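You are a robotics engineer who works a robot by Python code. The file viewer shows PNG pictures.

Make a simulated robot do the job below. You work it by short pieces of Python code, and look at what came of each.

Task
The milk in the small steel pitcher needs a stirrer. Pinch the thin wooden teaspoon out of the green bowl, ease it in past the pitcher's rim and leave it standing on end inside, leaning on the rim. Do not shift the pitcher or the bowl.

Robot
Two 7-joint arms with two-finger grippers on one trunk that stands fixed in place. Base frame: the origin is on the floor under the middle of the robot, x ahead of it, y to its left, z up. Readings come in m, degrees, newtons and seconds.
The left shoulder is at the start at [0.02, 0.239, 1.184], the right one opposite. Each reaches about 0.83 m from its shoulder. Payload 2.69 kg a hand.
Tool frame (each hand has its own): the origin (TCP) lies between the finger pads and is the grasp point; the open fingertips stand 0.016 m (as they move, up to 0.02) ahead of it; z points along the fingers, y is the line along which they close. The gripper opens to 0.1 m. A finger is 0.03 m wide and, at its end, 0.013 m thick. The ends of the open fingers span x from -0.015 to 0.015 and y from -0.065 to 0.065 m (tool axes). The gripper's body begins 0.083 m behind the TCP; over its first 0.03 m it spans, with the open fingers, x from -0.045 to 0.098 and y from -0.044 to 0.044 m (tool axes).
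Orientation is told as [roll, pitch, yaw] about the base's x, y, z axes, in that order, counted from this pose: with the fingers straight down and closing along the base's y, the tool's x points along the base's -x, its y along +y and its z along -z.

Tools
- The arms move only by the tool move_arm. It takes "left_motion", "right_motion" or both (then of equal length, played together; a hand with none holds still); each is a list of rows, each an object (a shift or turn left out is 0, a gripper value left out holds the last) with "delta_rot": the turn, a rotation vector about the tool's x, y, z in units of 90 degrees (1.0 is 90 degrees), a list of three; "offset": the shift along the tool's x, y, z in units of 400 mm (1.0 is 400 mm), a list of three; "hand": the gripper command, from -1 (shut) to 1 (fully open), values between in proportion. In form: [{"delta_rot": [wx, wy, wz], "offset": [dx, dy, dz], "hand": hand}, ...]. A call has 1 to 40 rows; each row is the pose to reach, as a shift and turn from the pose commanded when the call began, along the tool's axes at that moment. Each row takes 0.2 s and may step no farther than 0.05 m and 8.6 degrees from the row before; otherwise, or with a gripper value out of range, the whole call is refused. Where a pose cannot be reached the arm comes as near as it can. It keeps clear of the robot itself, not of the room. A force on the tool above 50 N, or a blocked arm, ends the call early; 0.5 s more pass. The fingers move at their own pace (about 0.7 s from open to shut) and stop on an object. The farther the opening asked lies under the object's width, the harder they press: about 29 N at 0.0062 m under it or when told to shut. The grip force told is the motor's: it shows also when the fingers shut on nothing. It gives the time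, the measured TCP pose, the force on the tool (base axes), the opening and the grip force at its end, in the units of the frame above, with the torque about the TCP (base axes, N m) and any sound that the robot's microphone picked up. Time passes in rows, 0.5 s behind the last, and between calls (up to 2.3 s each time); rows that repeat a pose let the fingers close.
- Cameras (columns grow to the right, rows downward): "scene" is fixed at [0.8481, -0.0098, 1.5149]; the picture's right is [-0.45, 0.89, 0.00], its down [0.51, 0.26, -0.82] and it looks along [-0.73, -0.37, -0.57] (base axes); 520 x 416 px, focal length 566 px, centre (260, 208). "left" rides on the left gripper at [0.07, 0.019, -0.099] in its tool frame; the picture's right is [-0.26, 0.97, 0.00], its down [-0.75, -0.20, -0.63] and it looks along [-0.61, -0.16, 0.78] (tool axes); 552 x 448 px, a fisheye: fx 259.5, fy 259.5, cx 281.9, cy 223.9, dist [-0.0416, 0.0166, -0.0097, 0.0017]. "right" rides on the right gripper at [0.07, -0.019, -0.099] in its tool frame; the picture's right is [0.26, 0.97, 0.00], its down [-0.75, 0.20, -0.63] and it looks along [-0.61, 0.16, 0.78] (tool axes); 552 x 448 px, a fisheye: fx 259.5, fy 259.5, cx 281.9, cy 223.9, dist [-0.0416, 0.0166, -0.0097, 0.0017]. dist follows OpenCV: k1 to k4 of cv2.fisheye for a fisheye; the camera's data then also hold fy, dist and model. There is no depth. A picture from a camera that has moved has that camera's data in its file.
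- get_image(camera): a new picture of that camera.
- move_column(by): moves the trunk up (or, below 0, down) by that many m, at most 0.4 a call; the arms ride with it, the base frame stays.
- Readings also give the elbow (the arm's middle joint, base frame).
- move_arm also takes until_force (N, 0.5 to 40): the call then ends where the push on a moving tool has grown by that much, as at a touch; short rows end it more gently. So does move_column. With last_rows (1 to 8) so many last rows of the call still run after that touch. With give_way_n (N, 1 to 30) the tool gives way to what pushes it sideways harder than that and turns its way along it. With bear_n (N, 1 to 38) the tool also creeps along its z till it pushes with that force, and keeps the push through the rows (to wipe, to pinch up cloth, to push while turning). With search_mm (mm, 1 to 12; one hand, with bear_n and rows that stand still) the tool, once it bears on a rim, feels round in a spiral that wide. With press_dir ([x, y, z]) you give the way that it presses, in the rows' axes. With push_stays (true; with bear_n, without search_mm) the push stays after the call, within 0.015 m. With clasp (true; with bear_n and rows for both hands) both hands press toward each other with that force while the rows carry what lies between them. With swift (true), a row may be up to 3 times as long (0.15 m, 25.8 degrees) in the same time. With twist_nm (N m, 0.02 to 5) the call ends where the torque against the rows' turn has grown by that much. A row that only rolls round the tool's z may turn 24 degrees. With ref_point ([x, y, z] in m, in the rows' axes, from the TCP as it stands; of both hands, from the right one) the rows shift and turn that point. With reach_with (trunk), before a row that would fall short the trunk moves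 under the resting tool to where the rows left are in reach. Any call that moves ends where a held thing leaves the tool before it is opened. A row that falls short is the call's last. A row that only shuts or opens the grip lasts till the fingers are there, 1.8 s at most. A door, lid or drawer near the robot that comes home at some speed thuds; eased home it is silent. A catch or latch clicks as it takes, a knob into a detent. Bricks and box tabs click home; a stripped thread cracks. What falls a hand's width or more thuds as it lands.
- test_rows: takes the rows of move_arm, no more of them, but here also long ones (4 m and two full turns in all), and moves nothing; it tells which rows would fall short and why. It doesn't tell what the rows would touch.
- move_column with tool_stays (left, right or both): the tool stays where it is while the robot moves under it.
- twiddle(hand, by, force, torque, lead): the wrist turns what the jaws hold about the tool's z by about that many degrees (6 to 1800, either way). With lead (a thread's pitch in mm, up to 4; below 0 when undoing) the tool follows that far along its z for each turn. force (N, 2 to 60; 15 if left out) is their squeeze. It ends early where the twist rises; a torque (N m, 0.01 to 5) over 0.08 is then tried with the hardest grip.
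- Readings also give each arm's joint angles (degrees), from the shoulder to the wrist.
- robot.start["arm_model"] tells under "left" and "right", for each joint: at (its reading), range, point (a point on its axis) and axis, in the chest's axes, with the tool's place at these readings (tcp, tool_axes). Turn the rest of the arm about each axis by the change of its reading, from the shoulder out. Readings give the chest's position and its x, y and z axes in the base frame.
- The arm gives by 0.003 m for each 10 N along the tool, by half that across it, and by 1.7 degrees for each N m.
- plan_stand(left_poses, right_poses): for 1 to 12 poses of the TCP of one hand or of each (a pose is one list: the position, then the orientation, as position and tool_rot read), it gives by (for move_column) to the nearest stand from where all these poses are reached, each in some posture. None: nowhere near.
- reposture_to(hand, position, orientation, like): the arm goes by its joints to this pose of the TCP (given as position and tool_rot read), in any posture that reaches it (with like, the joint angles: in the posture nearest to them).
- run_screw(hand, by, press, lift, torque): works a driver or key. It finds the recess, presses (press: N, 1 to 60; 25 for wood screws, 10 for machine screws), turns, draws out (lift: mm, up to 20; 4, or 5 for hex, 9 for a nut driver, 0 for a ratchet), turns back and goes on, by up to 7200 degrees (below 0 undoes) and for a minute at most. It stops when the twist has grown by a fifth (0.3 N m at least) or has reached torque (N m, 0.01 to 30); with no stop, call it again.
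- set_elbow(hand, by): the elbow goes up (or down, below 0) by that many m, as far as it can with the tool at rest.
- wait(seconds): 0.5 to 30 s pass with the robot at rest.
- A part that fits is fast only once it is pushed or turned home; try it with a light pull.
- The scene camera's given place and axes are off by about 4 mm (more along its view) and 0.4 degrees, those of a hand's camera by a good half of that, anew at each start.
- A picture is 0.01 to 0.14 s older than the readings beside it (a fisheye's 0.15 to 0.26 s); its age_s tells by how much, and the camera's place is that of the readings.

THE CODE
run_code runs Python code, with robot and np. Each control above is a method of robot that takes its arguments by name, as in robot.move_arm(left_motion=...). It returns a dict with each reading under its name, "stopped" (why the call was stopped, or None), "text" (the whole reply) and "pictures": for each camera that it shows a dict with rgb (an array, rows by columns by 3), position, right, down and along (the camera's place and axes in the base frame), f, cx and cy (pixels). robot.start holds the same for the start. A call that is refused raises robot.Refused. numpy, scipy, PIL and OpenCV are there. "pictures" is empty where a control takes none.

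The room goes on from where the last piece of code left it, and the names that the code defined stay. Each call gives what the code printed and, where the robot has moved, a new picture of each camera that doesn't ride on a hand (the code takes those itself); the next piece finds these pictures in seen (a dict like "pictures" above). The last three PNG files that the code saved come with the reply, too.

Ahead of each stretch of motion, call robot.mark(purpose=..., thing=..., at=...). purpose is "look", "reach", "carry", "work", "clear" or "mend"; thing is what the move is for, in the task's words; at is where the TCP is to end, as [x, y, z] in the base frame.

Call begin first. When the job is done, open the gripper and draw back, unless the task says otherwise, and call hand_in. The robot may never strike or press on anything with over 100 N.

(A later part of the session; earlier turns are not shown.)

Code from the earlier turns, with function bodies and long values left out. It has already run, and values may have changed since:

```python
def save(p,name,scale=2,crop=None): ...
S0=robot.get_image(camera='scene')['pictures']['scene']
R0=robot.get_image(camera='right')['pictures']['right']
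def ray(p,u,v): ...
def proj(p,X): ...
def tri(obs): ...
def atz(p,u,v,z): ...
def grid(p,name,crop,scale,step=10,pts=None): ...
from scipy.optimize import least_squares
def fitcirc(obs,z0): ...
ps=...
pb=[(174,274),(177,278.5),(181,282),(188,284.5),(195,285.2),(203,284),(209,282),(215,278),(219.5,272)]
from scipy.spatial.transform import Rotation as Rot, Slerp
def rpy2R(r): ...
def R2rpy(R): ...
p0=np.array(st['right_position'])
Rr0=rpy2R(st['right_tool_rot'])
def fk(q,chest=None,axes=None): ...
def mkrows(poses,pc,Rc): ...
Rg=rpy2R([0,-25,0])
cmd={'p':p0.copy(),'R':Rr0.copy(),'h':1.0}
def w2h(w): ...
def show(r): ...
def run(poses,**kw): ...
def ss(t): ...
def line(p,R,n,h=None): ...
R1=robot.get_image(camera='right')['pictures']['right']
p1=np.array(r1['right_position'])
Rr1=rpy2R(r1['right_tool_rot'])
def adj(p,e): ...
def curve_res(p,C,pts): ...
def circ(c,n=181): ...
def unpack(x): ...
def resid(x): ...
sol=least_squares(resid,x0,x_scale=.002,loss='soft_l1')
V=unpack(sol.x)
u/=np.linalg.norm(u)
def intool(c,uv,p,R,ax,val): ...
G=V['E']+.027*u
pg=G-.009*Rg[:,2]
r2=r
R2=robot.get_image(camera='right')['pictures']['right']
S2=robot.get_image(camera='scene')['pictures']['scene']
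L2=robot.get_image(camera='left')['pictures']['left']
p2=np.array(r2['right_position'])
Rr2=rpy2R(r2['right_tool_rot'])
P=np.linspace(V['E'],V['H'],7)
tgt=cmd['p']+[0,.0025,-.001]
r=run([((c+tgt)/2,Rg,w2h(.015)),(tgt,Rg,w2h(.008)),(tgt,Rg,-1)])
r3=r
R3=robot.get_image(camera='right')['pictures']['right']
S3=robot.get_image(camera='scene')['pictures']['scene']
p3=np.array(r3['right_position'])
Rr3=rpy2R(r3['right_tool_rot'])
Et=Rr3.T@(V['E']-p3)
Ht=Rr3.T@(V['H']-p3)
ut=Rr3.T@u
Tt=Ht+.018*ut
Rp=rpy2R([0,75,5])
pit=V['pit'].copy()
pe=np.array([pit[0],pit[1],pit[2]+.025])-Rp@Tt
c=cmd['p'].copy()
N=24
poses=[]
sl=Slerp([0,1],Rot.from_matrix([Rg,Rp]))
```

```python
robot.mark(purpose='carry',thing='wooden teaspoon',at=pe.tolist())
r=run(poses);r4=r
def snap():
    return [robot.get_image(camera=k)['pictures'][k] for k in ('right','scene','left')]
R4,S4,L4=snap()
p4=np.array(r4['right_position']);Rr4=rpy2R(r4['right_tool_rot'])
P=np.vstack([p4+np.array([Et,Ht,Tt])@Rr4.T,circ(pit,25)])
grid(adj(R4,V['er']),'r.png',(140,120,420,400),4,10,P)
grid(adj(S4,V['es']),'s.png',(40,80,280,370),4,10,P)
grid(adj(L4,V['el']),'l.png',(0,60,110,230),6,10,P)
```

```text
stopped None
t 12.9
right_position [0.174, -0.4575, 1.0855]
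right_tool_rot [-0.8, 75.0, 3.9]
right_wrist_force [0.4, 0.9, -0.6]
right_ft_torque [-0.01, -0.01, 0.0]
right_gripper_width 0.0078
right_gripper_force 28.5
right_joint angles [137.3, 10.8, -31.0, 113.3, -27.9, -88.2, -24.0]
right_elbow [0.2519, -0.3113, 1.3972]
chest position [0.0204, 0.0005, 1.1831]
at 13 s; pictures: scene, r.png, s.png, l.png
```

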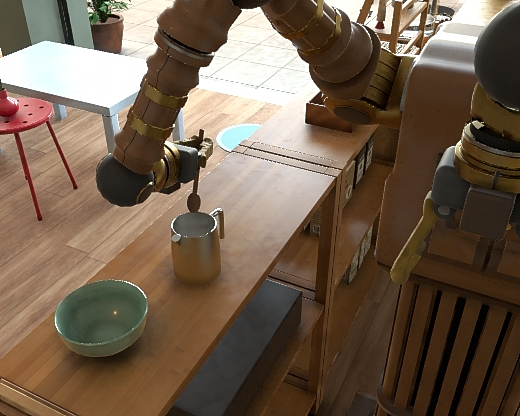

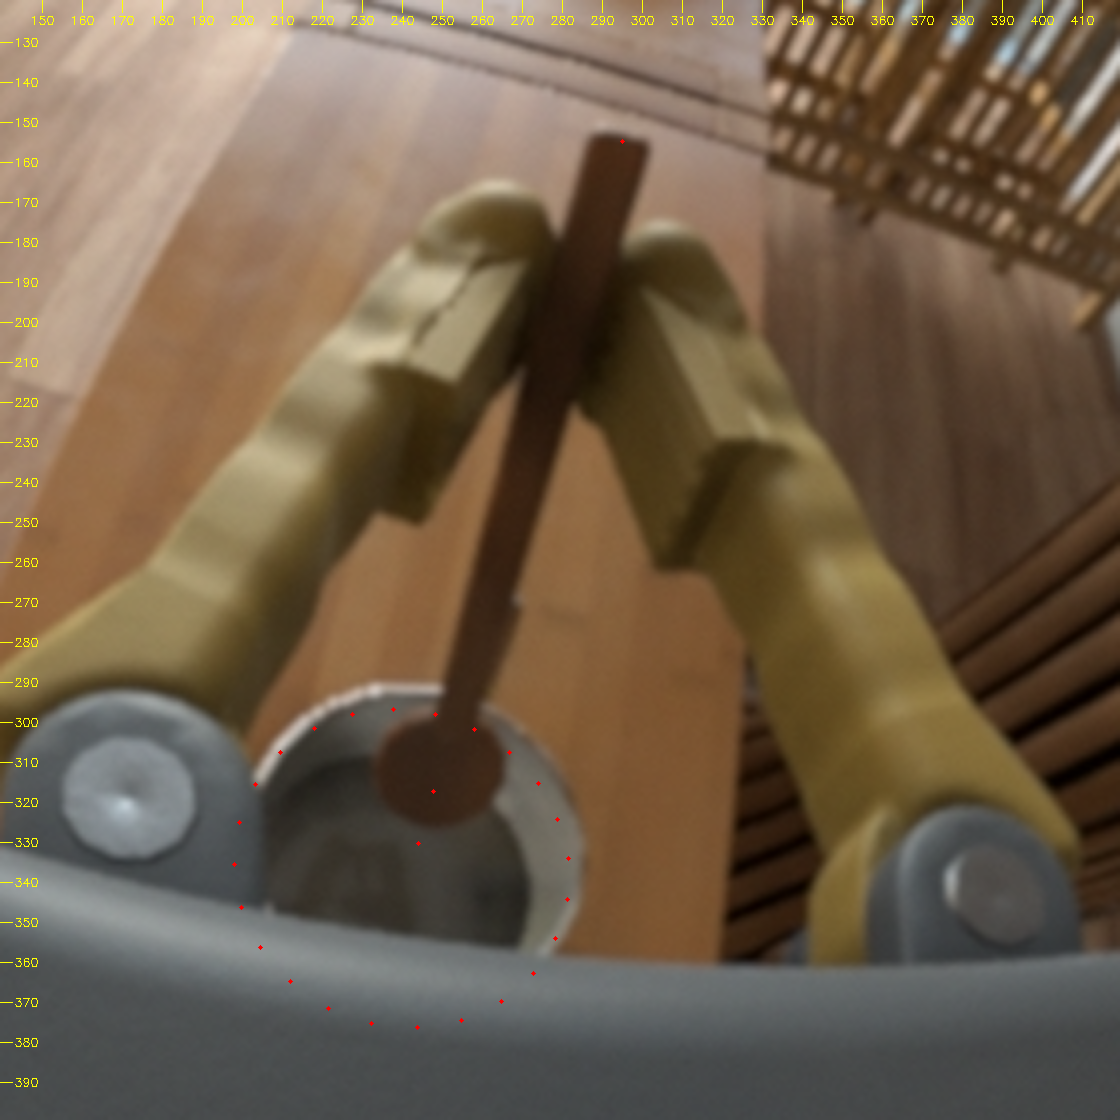

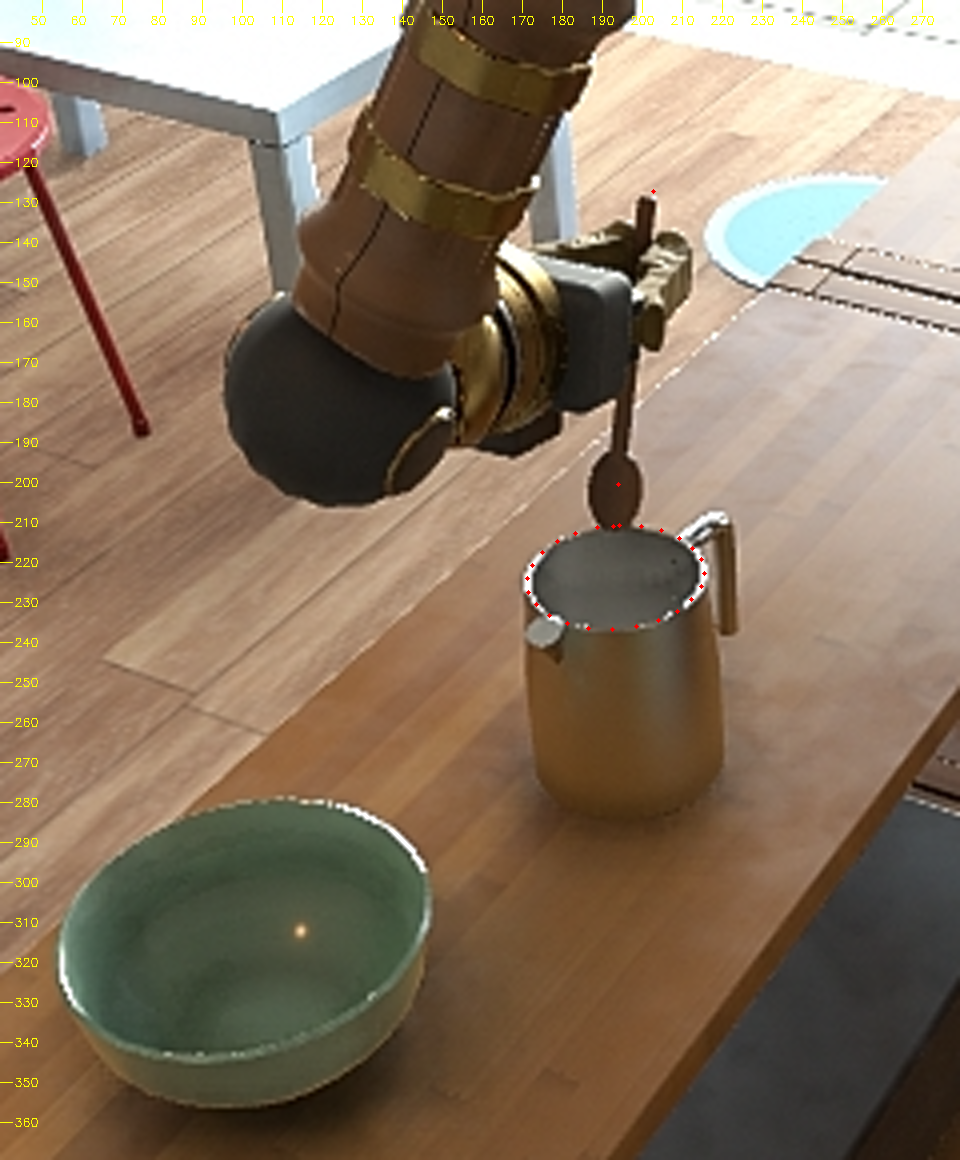

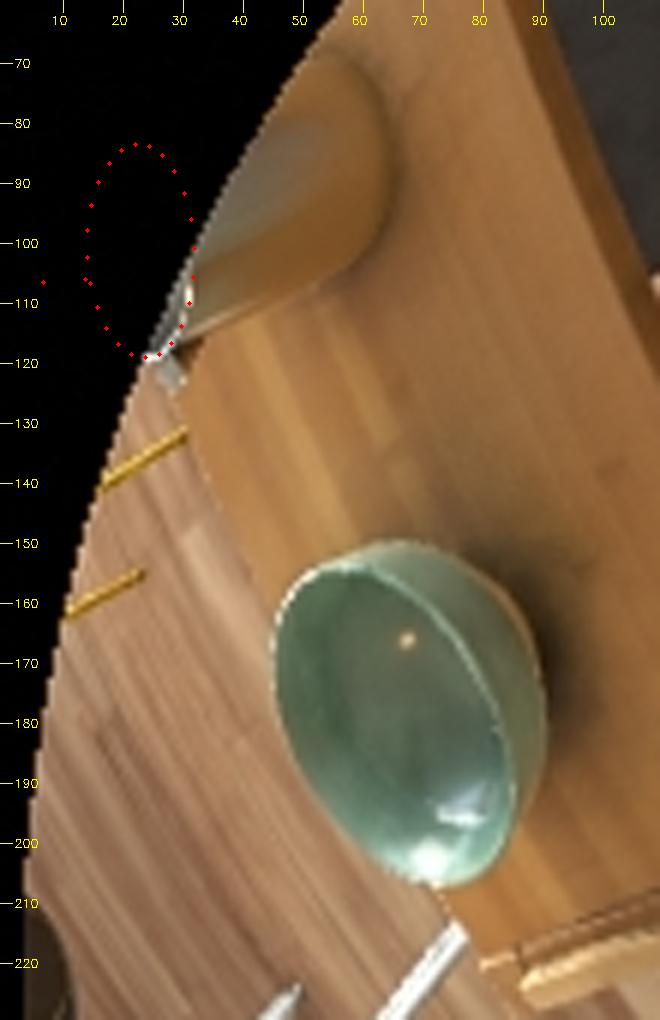

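```python
for Rc,p,R in [(R0,p0,Rr0),(R1,p1,Rr1),(R2,p2,Rr2),(R3,p3,Rr3),(R4,p4,Rr4)]:
    print(R.T@(Rc['position']-p),R.T@Rc['along'],R.T@Rc['right'])
pr4=[(204,314),(209,305),(218,297),(228,292.7),(235,291.7),(247,292),(262,296.5),(272,304),(280,316),(284.5,330),(284,345),(280,356)]
a4=adj(R4,V['er']);s=adj(S0,V['es'])
f=least_squares(lambda c:np.r_[curve_res(s,circ(c),ps),curve_res(a4,circ(c),pr4)],pit,x_scale=.002);print(f.x,np.std(f.fun))
f2=least_squares(lambda c:np.r_[curve_res(s,circ(c),ps),curve_res(R4,circ(c),pr4)],pit,x_scale=.002);print(f2.x,np.std(f2.fun))
grid(a4,'r.png',(185,275,305,375),9,10,circ(f.x,25))
grid(adj(S4,V['es']),'s.png',(160,120,240,245),9,10)
```

```text
[ 0.0714 -0.0177 -0.101 ] [-0.6086  0.1619  0.7768] [ 0.2565  0.9666 -0.0006]
[ 0.0724 -0.0173 -0.0993] [-0.609   0.1618  0.7764] [0.2577 0.9662 0.0008]
[ 0.0716 -0.0162 -0.1001] [-0.6097  0.1604  0.7762] [0.2562 0.9666 0.0015]
[ 0.0708 -0.0185 -0.1005] [-0.6093  0.1636  0.7758] [ 0.2591  0.9658 -0.0002]
[ 0.0722 -0.0173 -0.0977] [-0.6078  0.1635  0.7772] [ 0.2575  0.9663 -0.002 ]
[ 0.2061 -0.4544  0.9546  0.0386] 1.080260106778087
[ 0.2047 -0.4539  0.9543  0.0389] 1.4552544228435367
at 13 s; pictures: r.png, s.png
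```

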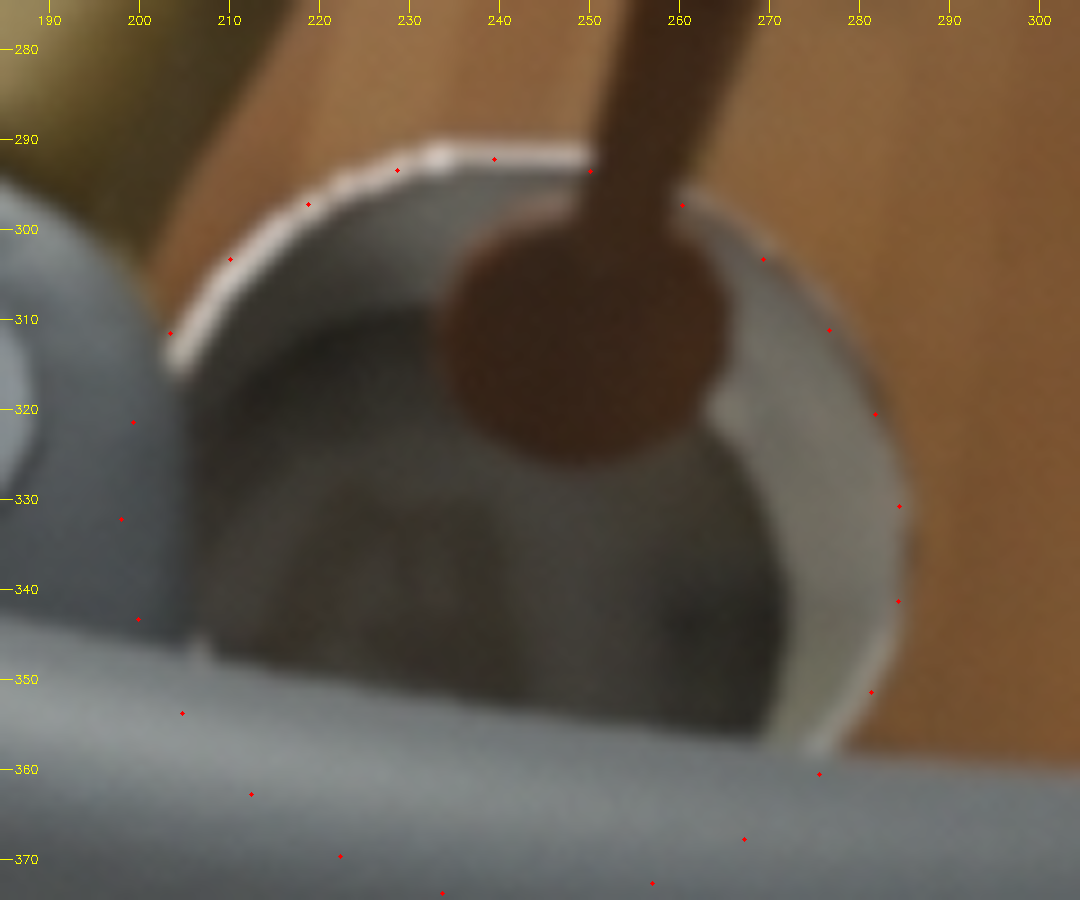

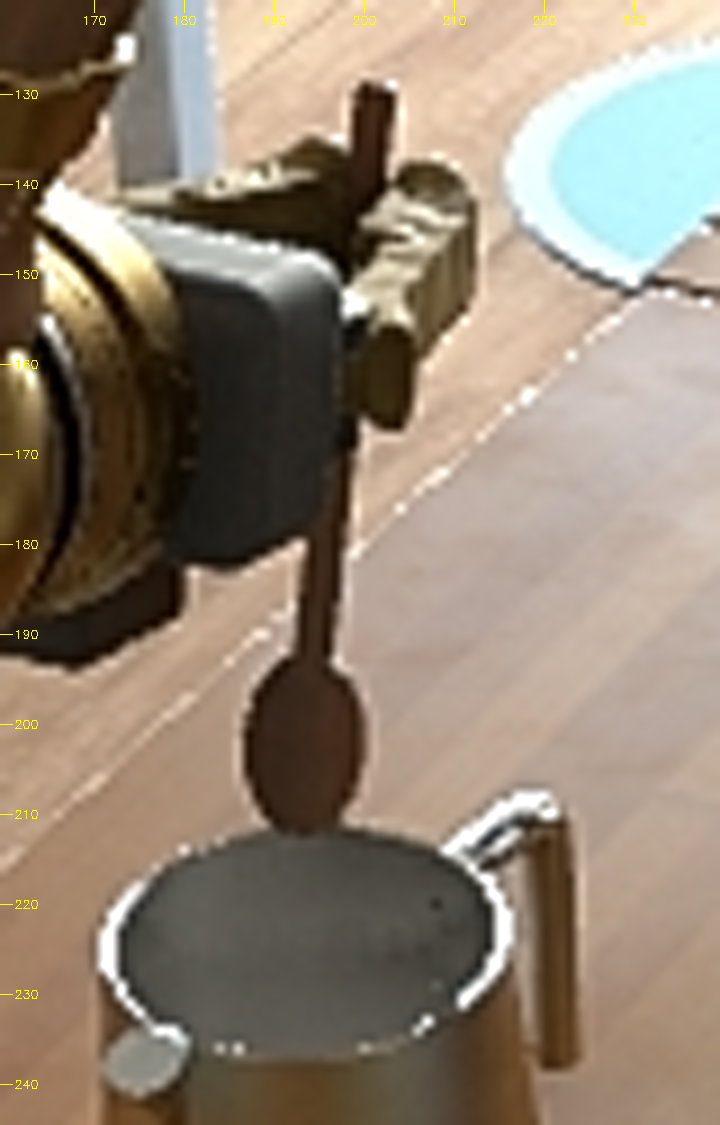

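```python
shots=[(R0,p0,Rr0),(R1,p1,Rr1),(R2,p2,Rr2),(R3,p3,Rr3),(R4,p4,Rr4)]
ct=np.mean([R.T@(c['position']-p) for c,p,R in shots],0)
Bt=Rot.from_matrix([R.T@np.stack([c['right'],c['down'],c['along']],1) for c,p,R in shots]).mean().as_matrix()
def camat(p,R,base=R4):
    q=dict(base);q['position']=p+R@ct;q['right'],q['down'],q['along']=(R@Bt).T;return q
def resid2(x):
    v=unpack(x);dp=x[40:43];dr=x[43:46];Et=x[46:49];Ht=x[49:52]
    p=p4+dp;R=Rot.from_rotvec(dr).as_matrix()@Rr4
    a=adj(camat(p,R),v['er']);s=adj(S0,v['es']);r=[resid(x[:40]),dp/.001,dr/.002]
    def pt(c,X,uv,w=1): r.append((proj(c,p+R@X)[0]-uv)*w)
    pt(a,Et,(294.7,154),.7);pt(s,Et,(201.2,129.5));pt(a,Ht,(249.4,311.5));pt(s,Ht,(193.3,202.2))
    fx,fy,fz=v['ft'];fy-=.007
    pt(s,np.array([fx,fy,fz]),(207.5,141.3),.7)
    pt(a,np.array([fx,-fy,fz]),(264,178),.5);pt(a,np.array([fx,fy,fz]),(306,187.5),.5)
    r.append([(np.linalg.norm(Et-Ht)-np.linalg.norm(v['E']-v['H']))/.001])
    r.append(curve_res(a,circ(v['pit']),pr4))
    return np.concatenate(r)
sol2=least_squares(resid2,np.r_[sol.x,np.zeros(6),Et,Ht],x_scale=.002,loss='soft_l1')
V2=unpack(sol2.x);sdv=np.sqrt(np.diag(np.linalg.inv(sol2.jac.T@sol2.jac)))
for k in V2: print(k,V2[k],unpack(sdv)[k])
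print(sol2.x[40:],sdv[40:],np.std(sol2.fun))
Et2=sol2.x[46:49];Ht2=sol2.x[49:52];ut2=(Ht2-Et2)/np.linalg.norm(Ht2-Et2)
s=adj(S0,V2['es']);p4b=p4+sol2.x[40:43]
for d in (.016,.018,.02): print(d,proj(s,p4b+Rr4@(Ht2+d*ut2)))
Tt2=Ht2+.018*ut2;pit=V2['pit'];print(Tt2,ut2,p4b+Rr4@Tt2)
for z in (.845,.85,.855,.86):
    P=np.array([atz(s,a,b,z) for a,b in pb])
    f=least_squares(lambda q:np.hypot(P[:,0]-q[0],P[:,1]-q[1])-q[2],[P.mean(0)[0]-.03,P.mean(0)[1]-.02,.03]);print(z,f.x)
def fclear(p,R,w,hw=.0125):
    C=circ(pit,361);d=[]
    for sg in(-1,1):
        d.append(np.linalg.norm(C-(p+R@[-.009,sg*(w/2+.007),.0138]),axis=1).min()-.0065-.001)
    e=[]
    for sg in(-1,1):
        for z in np.linspace(.01,-.07,41):
            yo=np.interp(z,[-.069,-.04,-.018,0,.01],[.044,.037,.031,.028,.026])+(w-.0216)/2*(z+.075)/.089
            for y in np.linspace(yo-.014,yo,6): e.append(np.linalg.norm(C-(p+R@[-hw,sg*y,z]),axis=1).min()-.001)
    return min(d),min(e)
for pitch in (75,80,83):
    R=rpy2R([0,pitch,5])
    for dz in (.010,.013,.016):
        p=pit[:3]+[-.007,-.0006,dz]
        print(pitch,dz,'tip rel',p+R@Tt2-pit[:3],np.round(fclear(p,R,.016),4))
```

```text
es [ 0.0008 -0.0024 -0.0017  0.0051  0.0038  0.0016] [0.0025 0.003  0.0035 0.0037 0.0031 0.0037]
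er [-0.0011  0.0008 -0.0031 -0.0029  0.0009  0.0031] [0.0006 0.0009 0.0013 0.003  0.0033 0.0034]
el [ 0.      0.0009 -0.0004 -0.0013  0.0002 -0.0036] [0.0018 0.002  0.0023 0.0043 0.0034 0.0045]
E [ 0.3795 -0.4897  0.8652] [0.0014 0.0007 0.0019]
H [ 0.4827 -0.4902  0.9291] [0.0012 0.0007 0.0011]
bowl [ 0.4119 -0.4901  0.9201  0.066 ] [0.0008 0.0006 0.0009 0.0004]
pit [ 0.2086 -0.4544  0.9565  0.0376] [0.0013 0.0011 0.0017 0.0004]
sp [ 0.2532 -0.4615  0.9544] [0.0029 0.0035 0.0033]
ft [0.0087 0.0182 0.0133] [0.0006 0.0005 0.0008]
ft0 [0.0582 0.0093] [0.0006 0.0008]
[ 0.0006 -0.0004 -0.0005 -0.     -0.0001 -0.      0.0269 -0.0002  0.0088
 -0.094   0.0005 -0.002 ] [0.0011 0.001  0.0011 0.002  0.002  0.002  0.0016 0.0008 0.0035 0.002
 0.0009 0.0018] 0.3630691241334518
0.016 [[192.9678 211.3044]]
0.018 [[192.8526 212.4499]]
0.02 [[192.7376 213.594 ]]
[-0.1119  0.0006 -0.0036] [-0.996   0.0055 -0.0894] [ 0.207  -0.455   0.9778]
0.845 [ 0.1994 -0.4617  0.0417]
0.85 [ 0.2042 -0.4583  0.0413]
0.855 [ 0.209  -0.4549  0.041 ]
0.86 [ 0.2138 -0.4516  0.0407]
75 0.01 tip rel [ 0.0253  0.0028 -0.0972] [0.0068 0.0033]
75 0.013 tip rel [ 0.0253  0.0028 -0.0942] [0.0066 0.0061]
75 0.016 tip rel [ 0.0253  0.0028 -0.0912] [0.0071 0.0089]
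80 0.01 tip rel [ 0.0159  0.002  -0.0996] [0.0059 0.0012]
80 0.013 tip rel [ 0.0159  0.002  -0.0966] [0.0059 0.004 ]
80 0.016 tip rel [ 0.0159  0.002  -0.0936] [0.0066 0.007 ]
83 0.01 tip rel [ 0.0101  0.0015 -0.1007] [ 0.0054 -0.0002]
83 0.013 tip rel [ 0.0101  0.0015 -0.0977] [0.0056 0.0028]
83 0.016 tip rel [ 0.0101  0.0015 -0.0947] [0.0065 0.0057]
at 13 s; pictures: none, as the robot has not moved
```

```python
Rf=rpy2R([0,81,5])
t1=pit[:3]+[-.007,-.001,.028]
robot.mark(purpose='carry',thing='wooden teaspoon',at=t1.tolist())
r=run(line(cmd['p']+t1-p4b,Rf,12));r5=r
R5,S5,L5=snap()
p5=np.array(r5['right_position']);Rr5=rpy2R(r5['right_tool_rot'])
P=np.vstack([p5+np.array([Et2,Ht2,Tt2])@Rr5.T,circ(pit,25)])
grid(adj(camat(p5,Rr5,R5),V2['er']),'r.png',(140,120,420,400),4,10,P)
grid(adj(S5,V2['es']),'s.png',(70,160,250,340),6,10,P)
grid(adj(L5,V2['el']),'l.png',(0,60,110,230),6,10,P)
print(p5-pit[:3])
```

```text
stopped None
t 15.7
right_position [0.2003, -0.4559, 0.9822]
right_tool_rot [0.6, 80.6, 5.3]
right_wrist_force [-0.1, 0.3, -0.7]
right_ft_torque [-0.06, 0.0, -0.01]
right_gripper_width 0.0078
right_gripper_force 28.6
right_joint angles [115.5, 14.4, -23.3, 99.5, -23.1, -87.7, -20.5]
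right_elbow [0.3123, -0.333, 1.2933]
chest position [0.0204, 0.0005, 1.1831]
[-0.0083 -0.0015  0.0257]
at 16 s; pictures: scene, r.png, s.png, l.png
```

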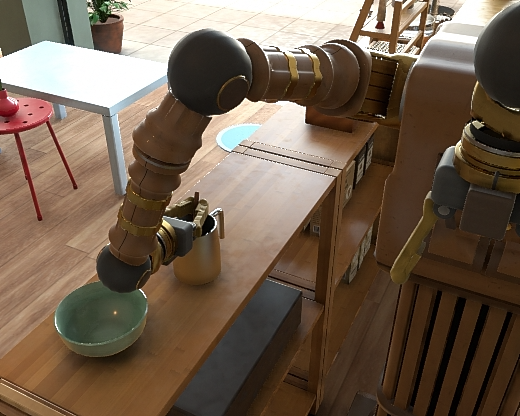

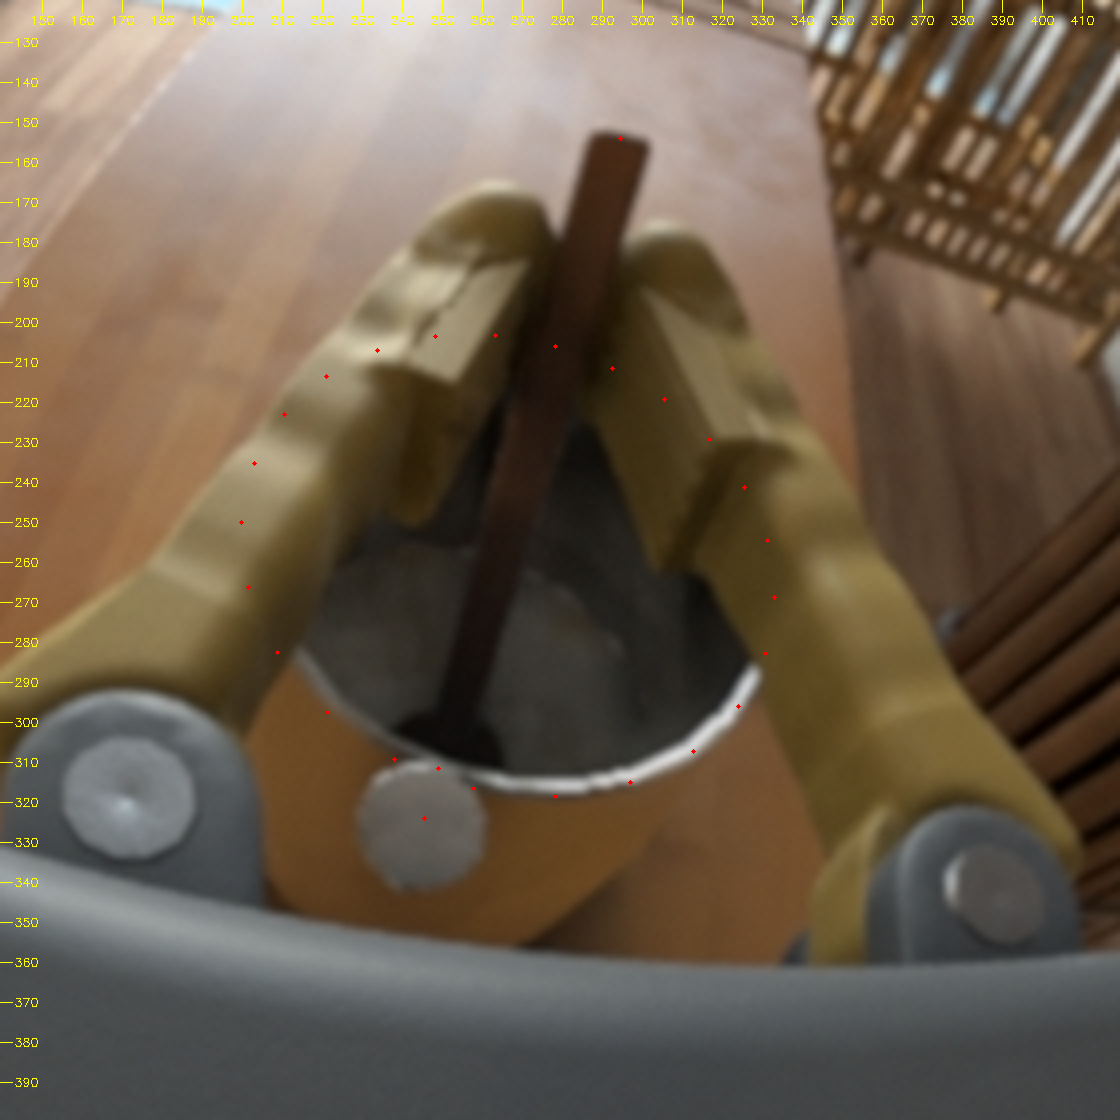

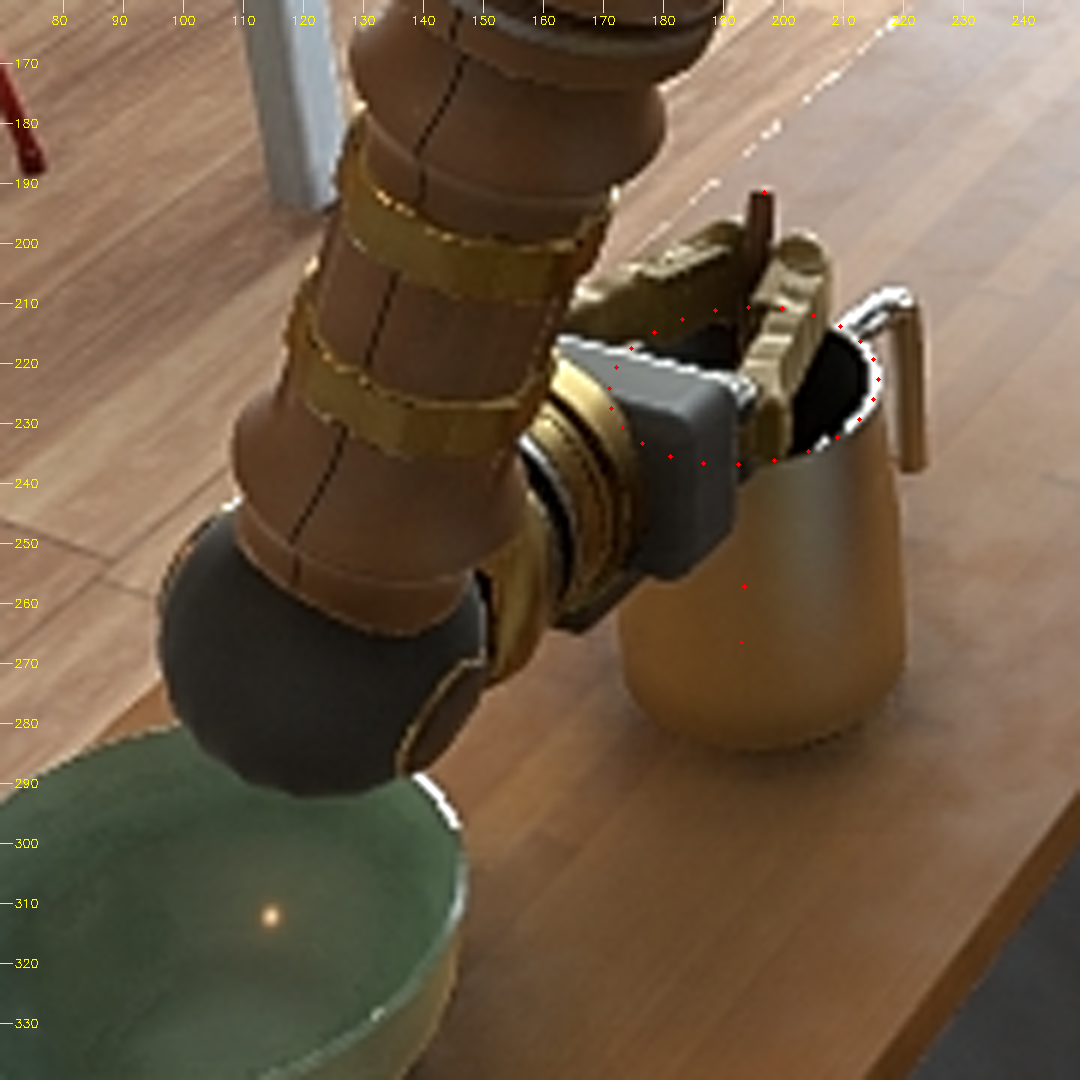

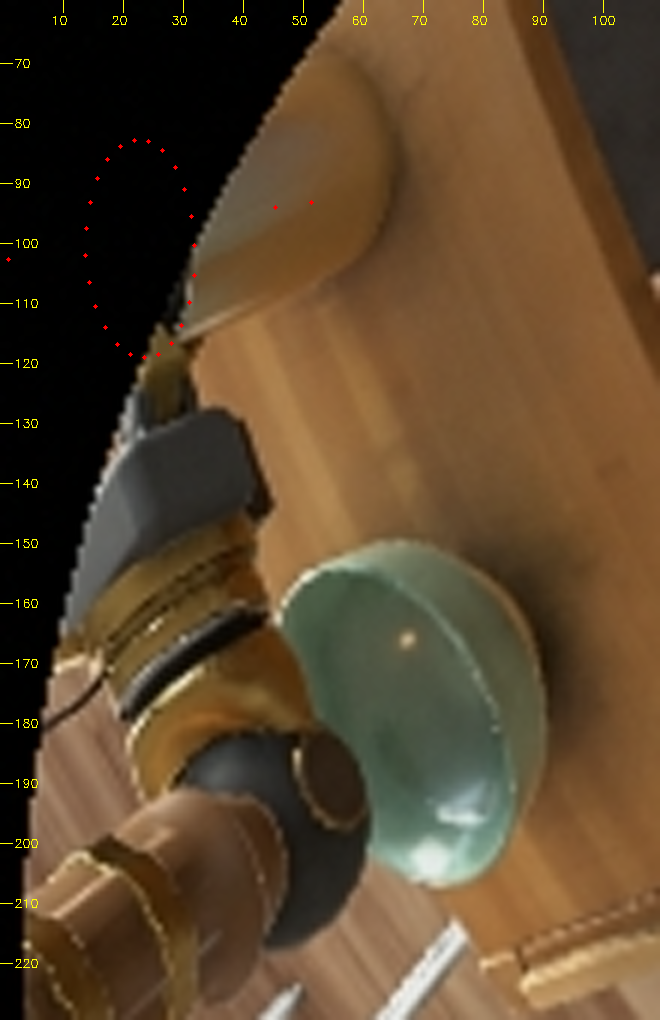

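```python
d=np.array([0,.0007,-.0135])
robot.mark(purpose='carry',thing='wooden teaspoon',at=(p5+d).tolist())
r=run(line(cmd['p']+d,Rf,6),until_force=1.5);r6=r
print(r['text'][:200])
R6,S6,L6=snap()
p6=np.array(r6['right_position']);Rr6=rpy2R(r6['right_tool_rot'])
P=np.vstack([p6+np.array([Et2,Ht2,Tt2])@Rr6.T,circ(pit,25)])
grid(adj(camat(p6,Rr6,R6),V2['er']),'r.png',(140,120,420,400),4,10,P)
grid(adj(S6,V2['es']),'s.png',(130,175,250,300),8,10,P)
print(p6-pit[:3],p6+Rr6@Tt2,fclear(p6,Rr6,.016))
```

```text
stopped stopped in row 6 (right hand): the force on the tool changed by as much as was asked; the commanded pose now lies on the row's line, as far along as the tool got
t 17.5
right_position [0.2015, -0.4566, 0.9729]
right_tool_rot [0.6, 80.6, 5.2]
right_wrist_force [-0.2, 0.0, -0.2]
right_ft_torque [-0.01, -0.01, -0.02]
right_gripper_width 0.0078
right_gripper_force 29.1
right_joint angles [113.8, 14.7, -22.7, 98.5, -22.6, -87.3, -20.1]
right_elbow [0.3076, -0.3311, 1.2858]
chest position [0.0205, 0.0006, 1.1831]
t: 17.5
left_position: [0.4305, -0.0144, 1.1806]
left_tool_rot: [0.2, 0.0, 0.0]
left_wrist_force: [0.0, -0.8, 0.6]
left_ft_torque: [-0.02, -0.01, 0.0]
left_gripper_width: 0.1
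left_gripper_force: 0.1
l
[-0.0071 -0.0022  0.0164] [ 0.2232 -0.4541  0.8631] (np.float64(0.005649279190915001), np.float64(0.006774306600155273))
at 18 s; pictures: scene, r.png, s.png
```

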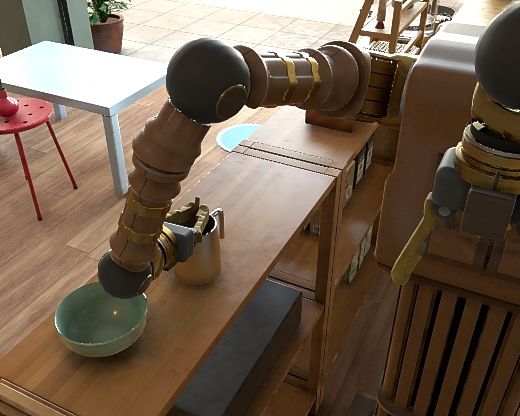

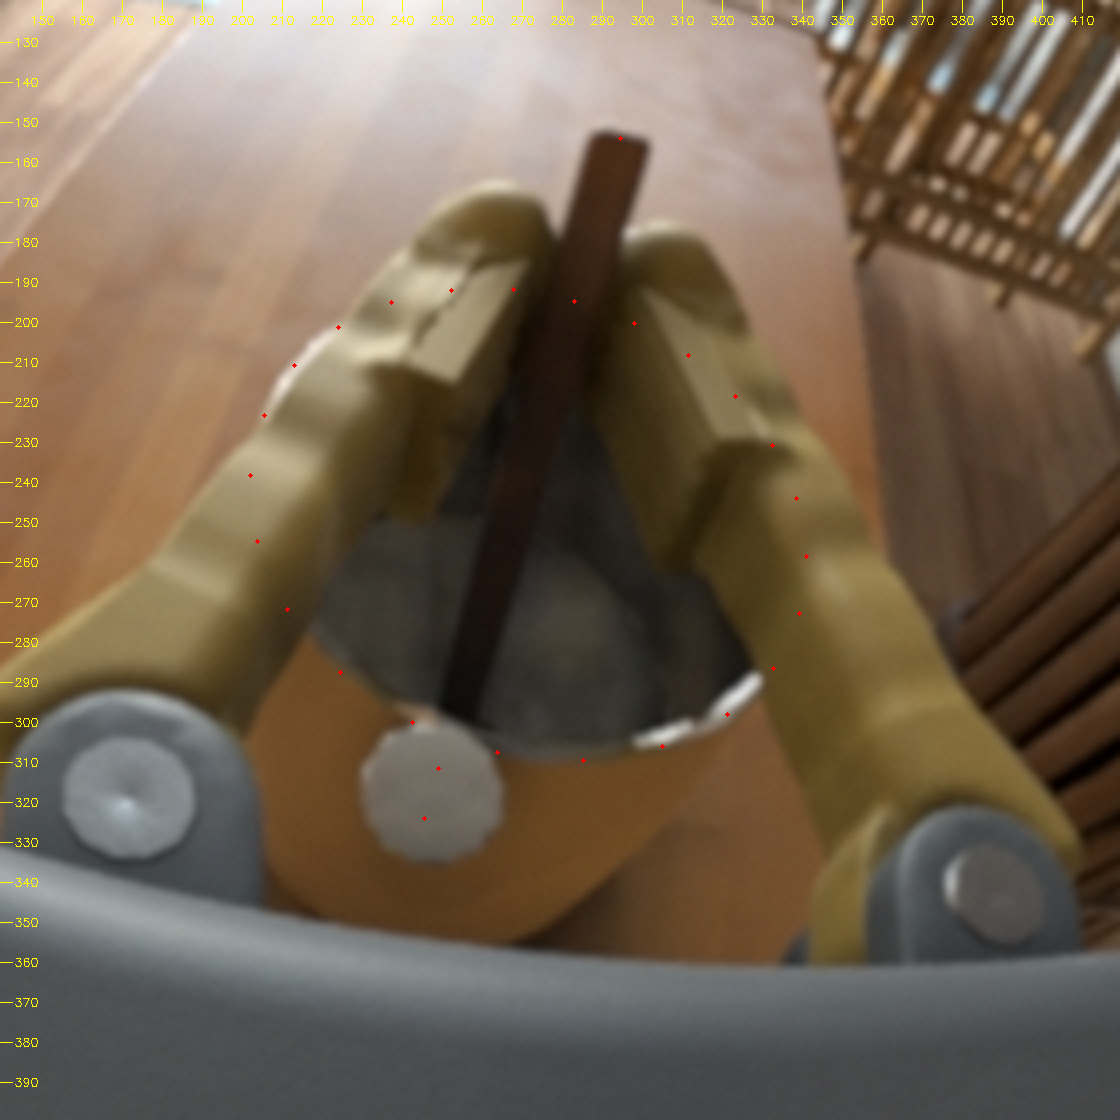

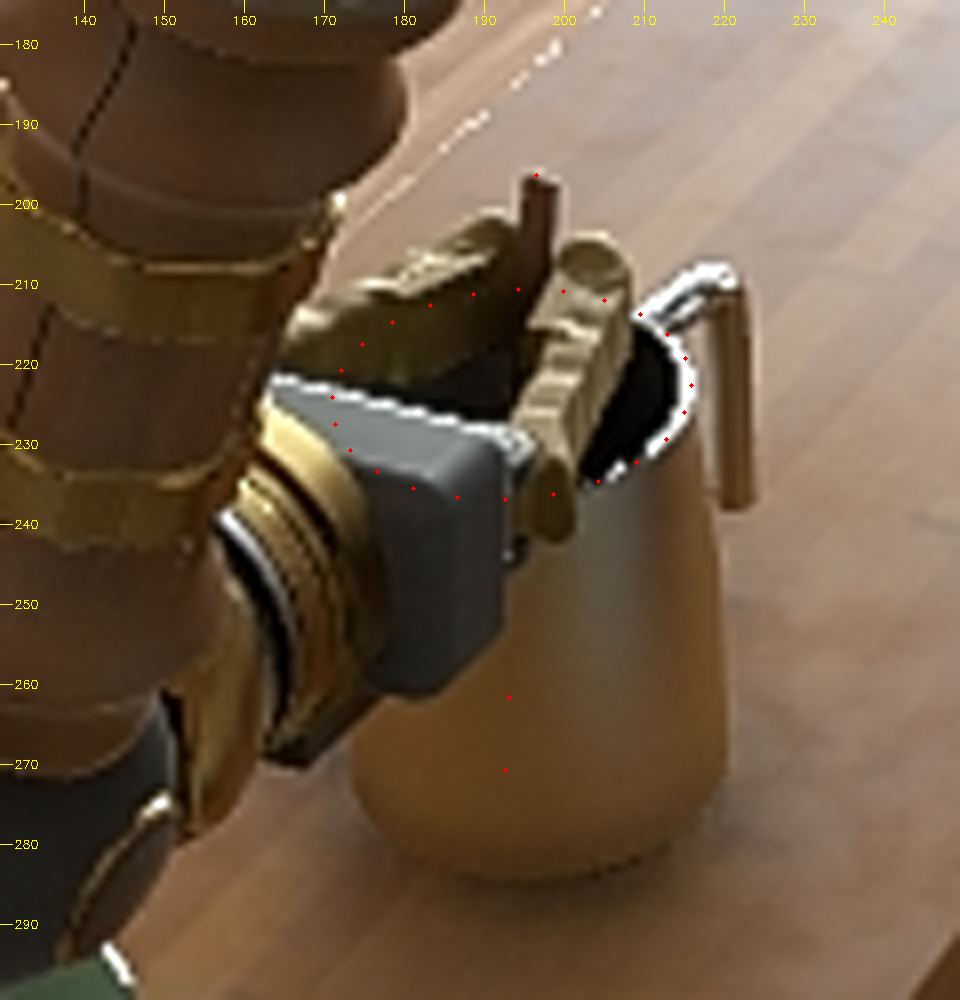

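```python
robot.mark(purpose='clear',thing='wooden teaspoon',at=p6.tolist())
c=cmd['p'].copy();Rc=cmd['R'].copy()
r=run([(c,Rc,w2h(.013)),(c+[0,0,.001],Rc,w2h(.018))]);r7=r
R7,S7,L7=snap()
grid(R7,'r.png',(140,120,420,400),4,10)
grid(S7,'s.png',(130,175,250,300),8,10)
print([l for l in r['text'].split('\n') if 'sound' in l.lower()])
```

```text
stopped None
t 18.5
right_position [0.2011, -0.4568, 0.9727]
right_tool_rot [0.4, 81.2, 4.8]
right_wrist_force [0.1, -0.3, 0.6]
right_ft_torque [-0.02, 0.0, -0.01]
right_gripper_width 0.0179
right_gripper_force 0.1
right_joint angles [113.5, 14.7, -22.8, 98.2, -22.7, -87.7, -20.2]
right_elbow [0.3151, -0.3339, 1.2782]
chest position [0.0205, 0.0005, 1.1831]
[]
at 19 s; pictures: scene, r.png, s.png
```

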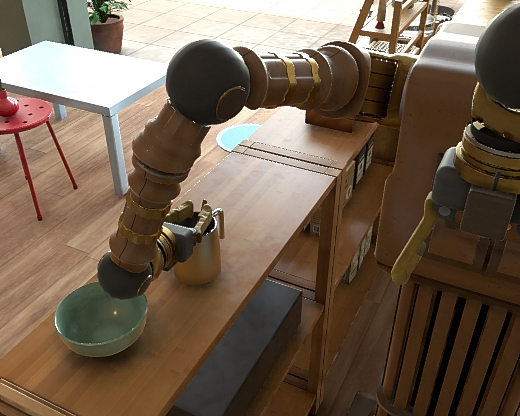

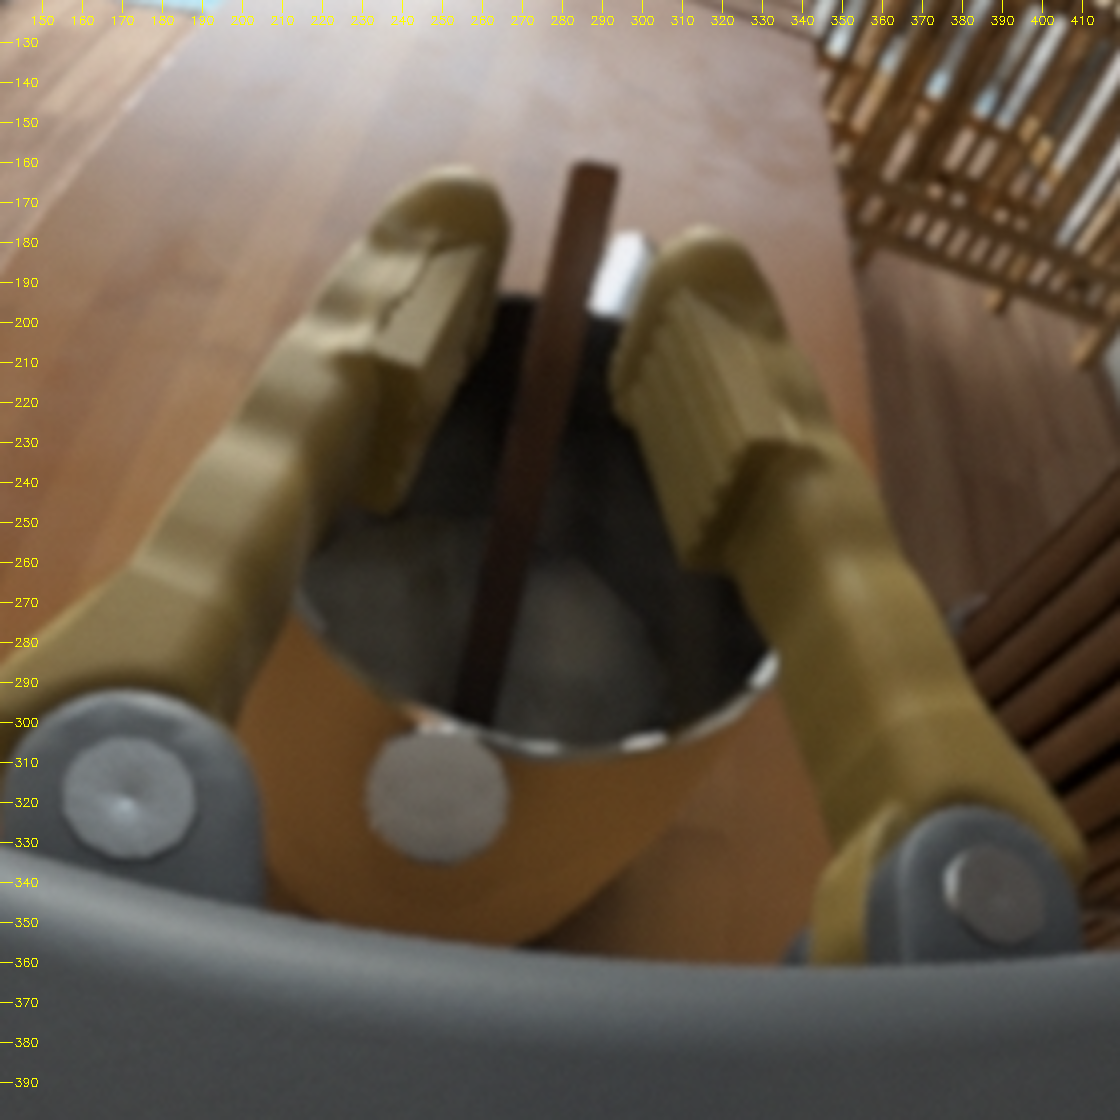

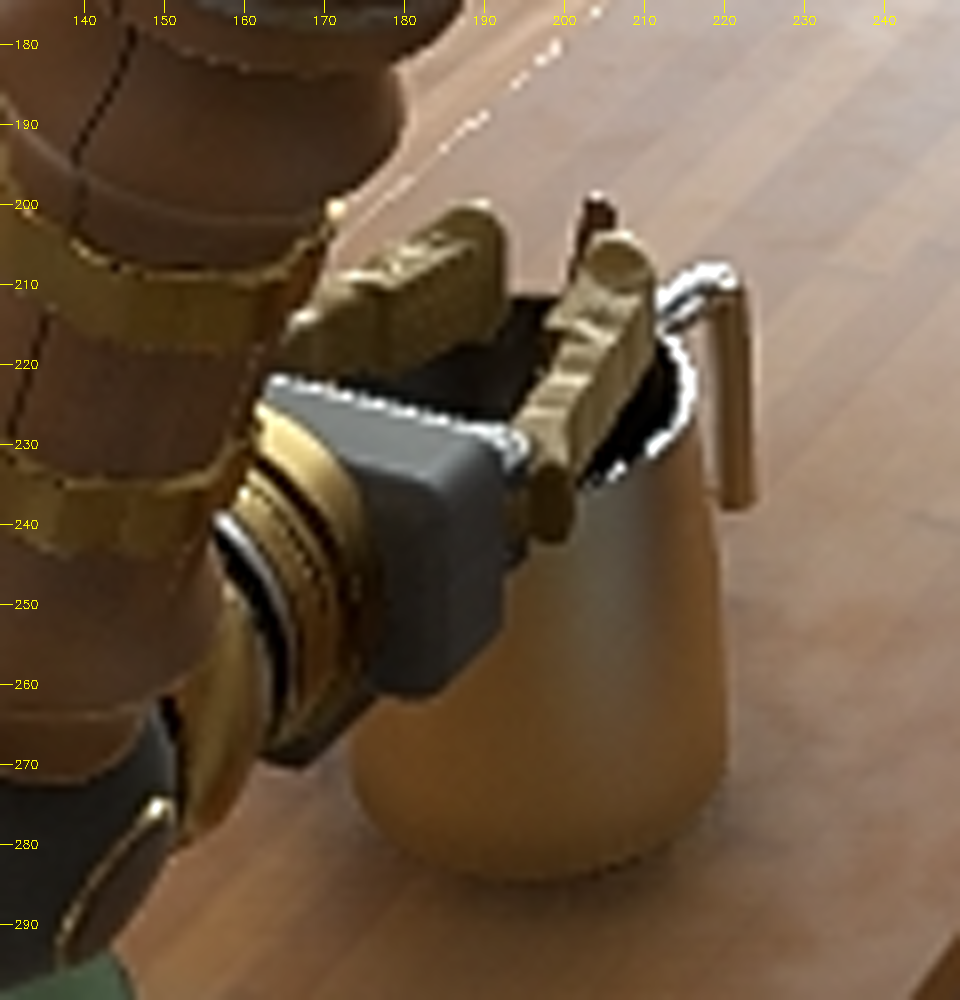

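```python
c=cmd['p'].copy();end=np.array([.31,-.457,1.12]);Re=rpy2R([0,50,3]);sl=Slerp([0,1],Rot.from_matrix([cmd['R'],Re]))
poses=[];N=12
for i in range(1,N+1):
    t=i/N
    poses.append((np.r_[c[:2]+(end[:2]-c[:2])*ss((t-.1)/.9),c[2]+(end[2]-c[2])*ss(t)],sl(ss((t-.15)/.85)).as_matrix(),w2h(.018+.082*ss((t-.3)/.6))))
poses=[(a,b,min(1,h)) for a,b,h in poses]
tx=robot.test_rows(right_motion=mkrows(poses,cmd['p'],cmd['R']))['text'];print(tx)
if 'every row' in tx:
    robot.mark(purpose='clear',thing='wooden teaspoon',at=end.tolist())
    r8=run(poses)
    R8,S8,L8=snap()
    grid(R8,'r.png',(130,60,420,340),4,10)
    grid(adj(S8,V2['es']),'s.png',(40,170,250,370),5,10,np.vstack([circ(pit,25),circ(V2['bowl'],25)]))
```

```text
every row is in reach
stopped None
t 21.4
right_position [0.3114, -0.4549, 1.1192]
right_tool_rot [-0.2, 50.4, 3.1]
right_wrist_force [0.3, -0.4, 0.2]
right_ft_torque [-0.01, 0.01, -0.02]
right_gripper_width 0.0995
right_gripper_force 0.1
right_joint angles [143.1, 11.4, -25.4, 90.2, -18.0, -95.0, -27.2]
right_elbow [0.2295, -0.3143, 1.4173]
chest position [0.0204, 0.0006, 1.1831]
at 21 s; pictures: scene, r.png, s.png
```

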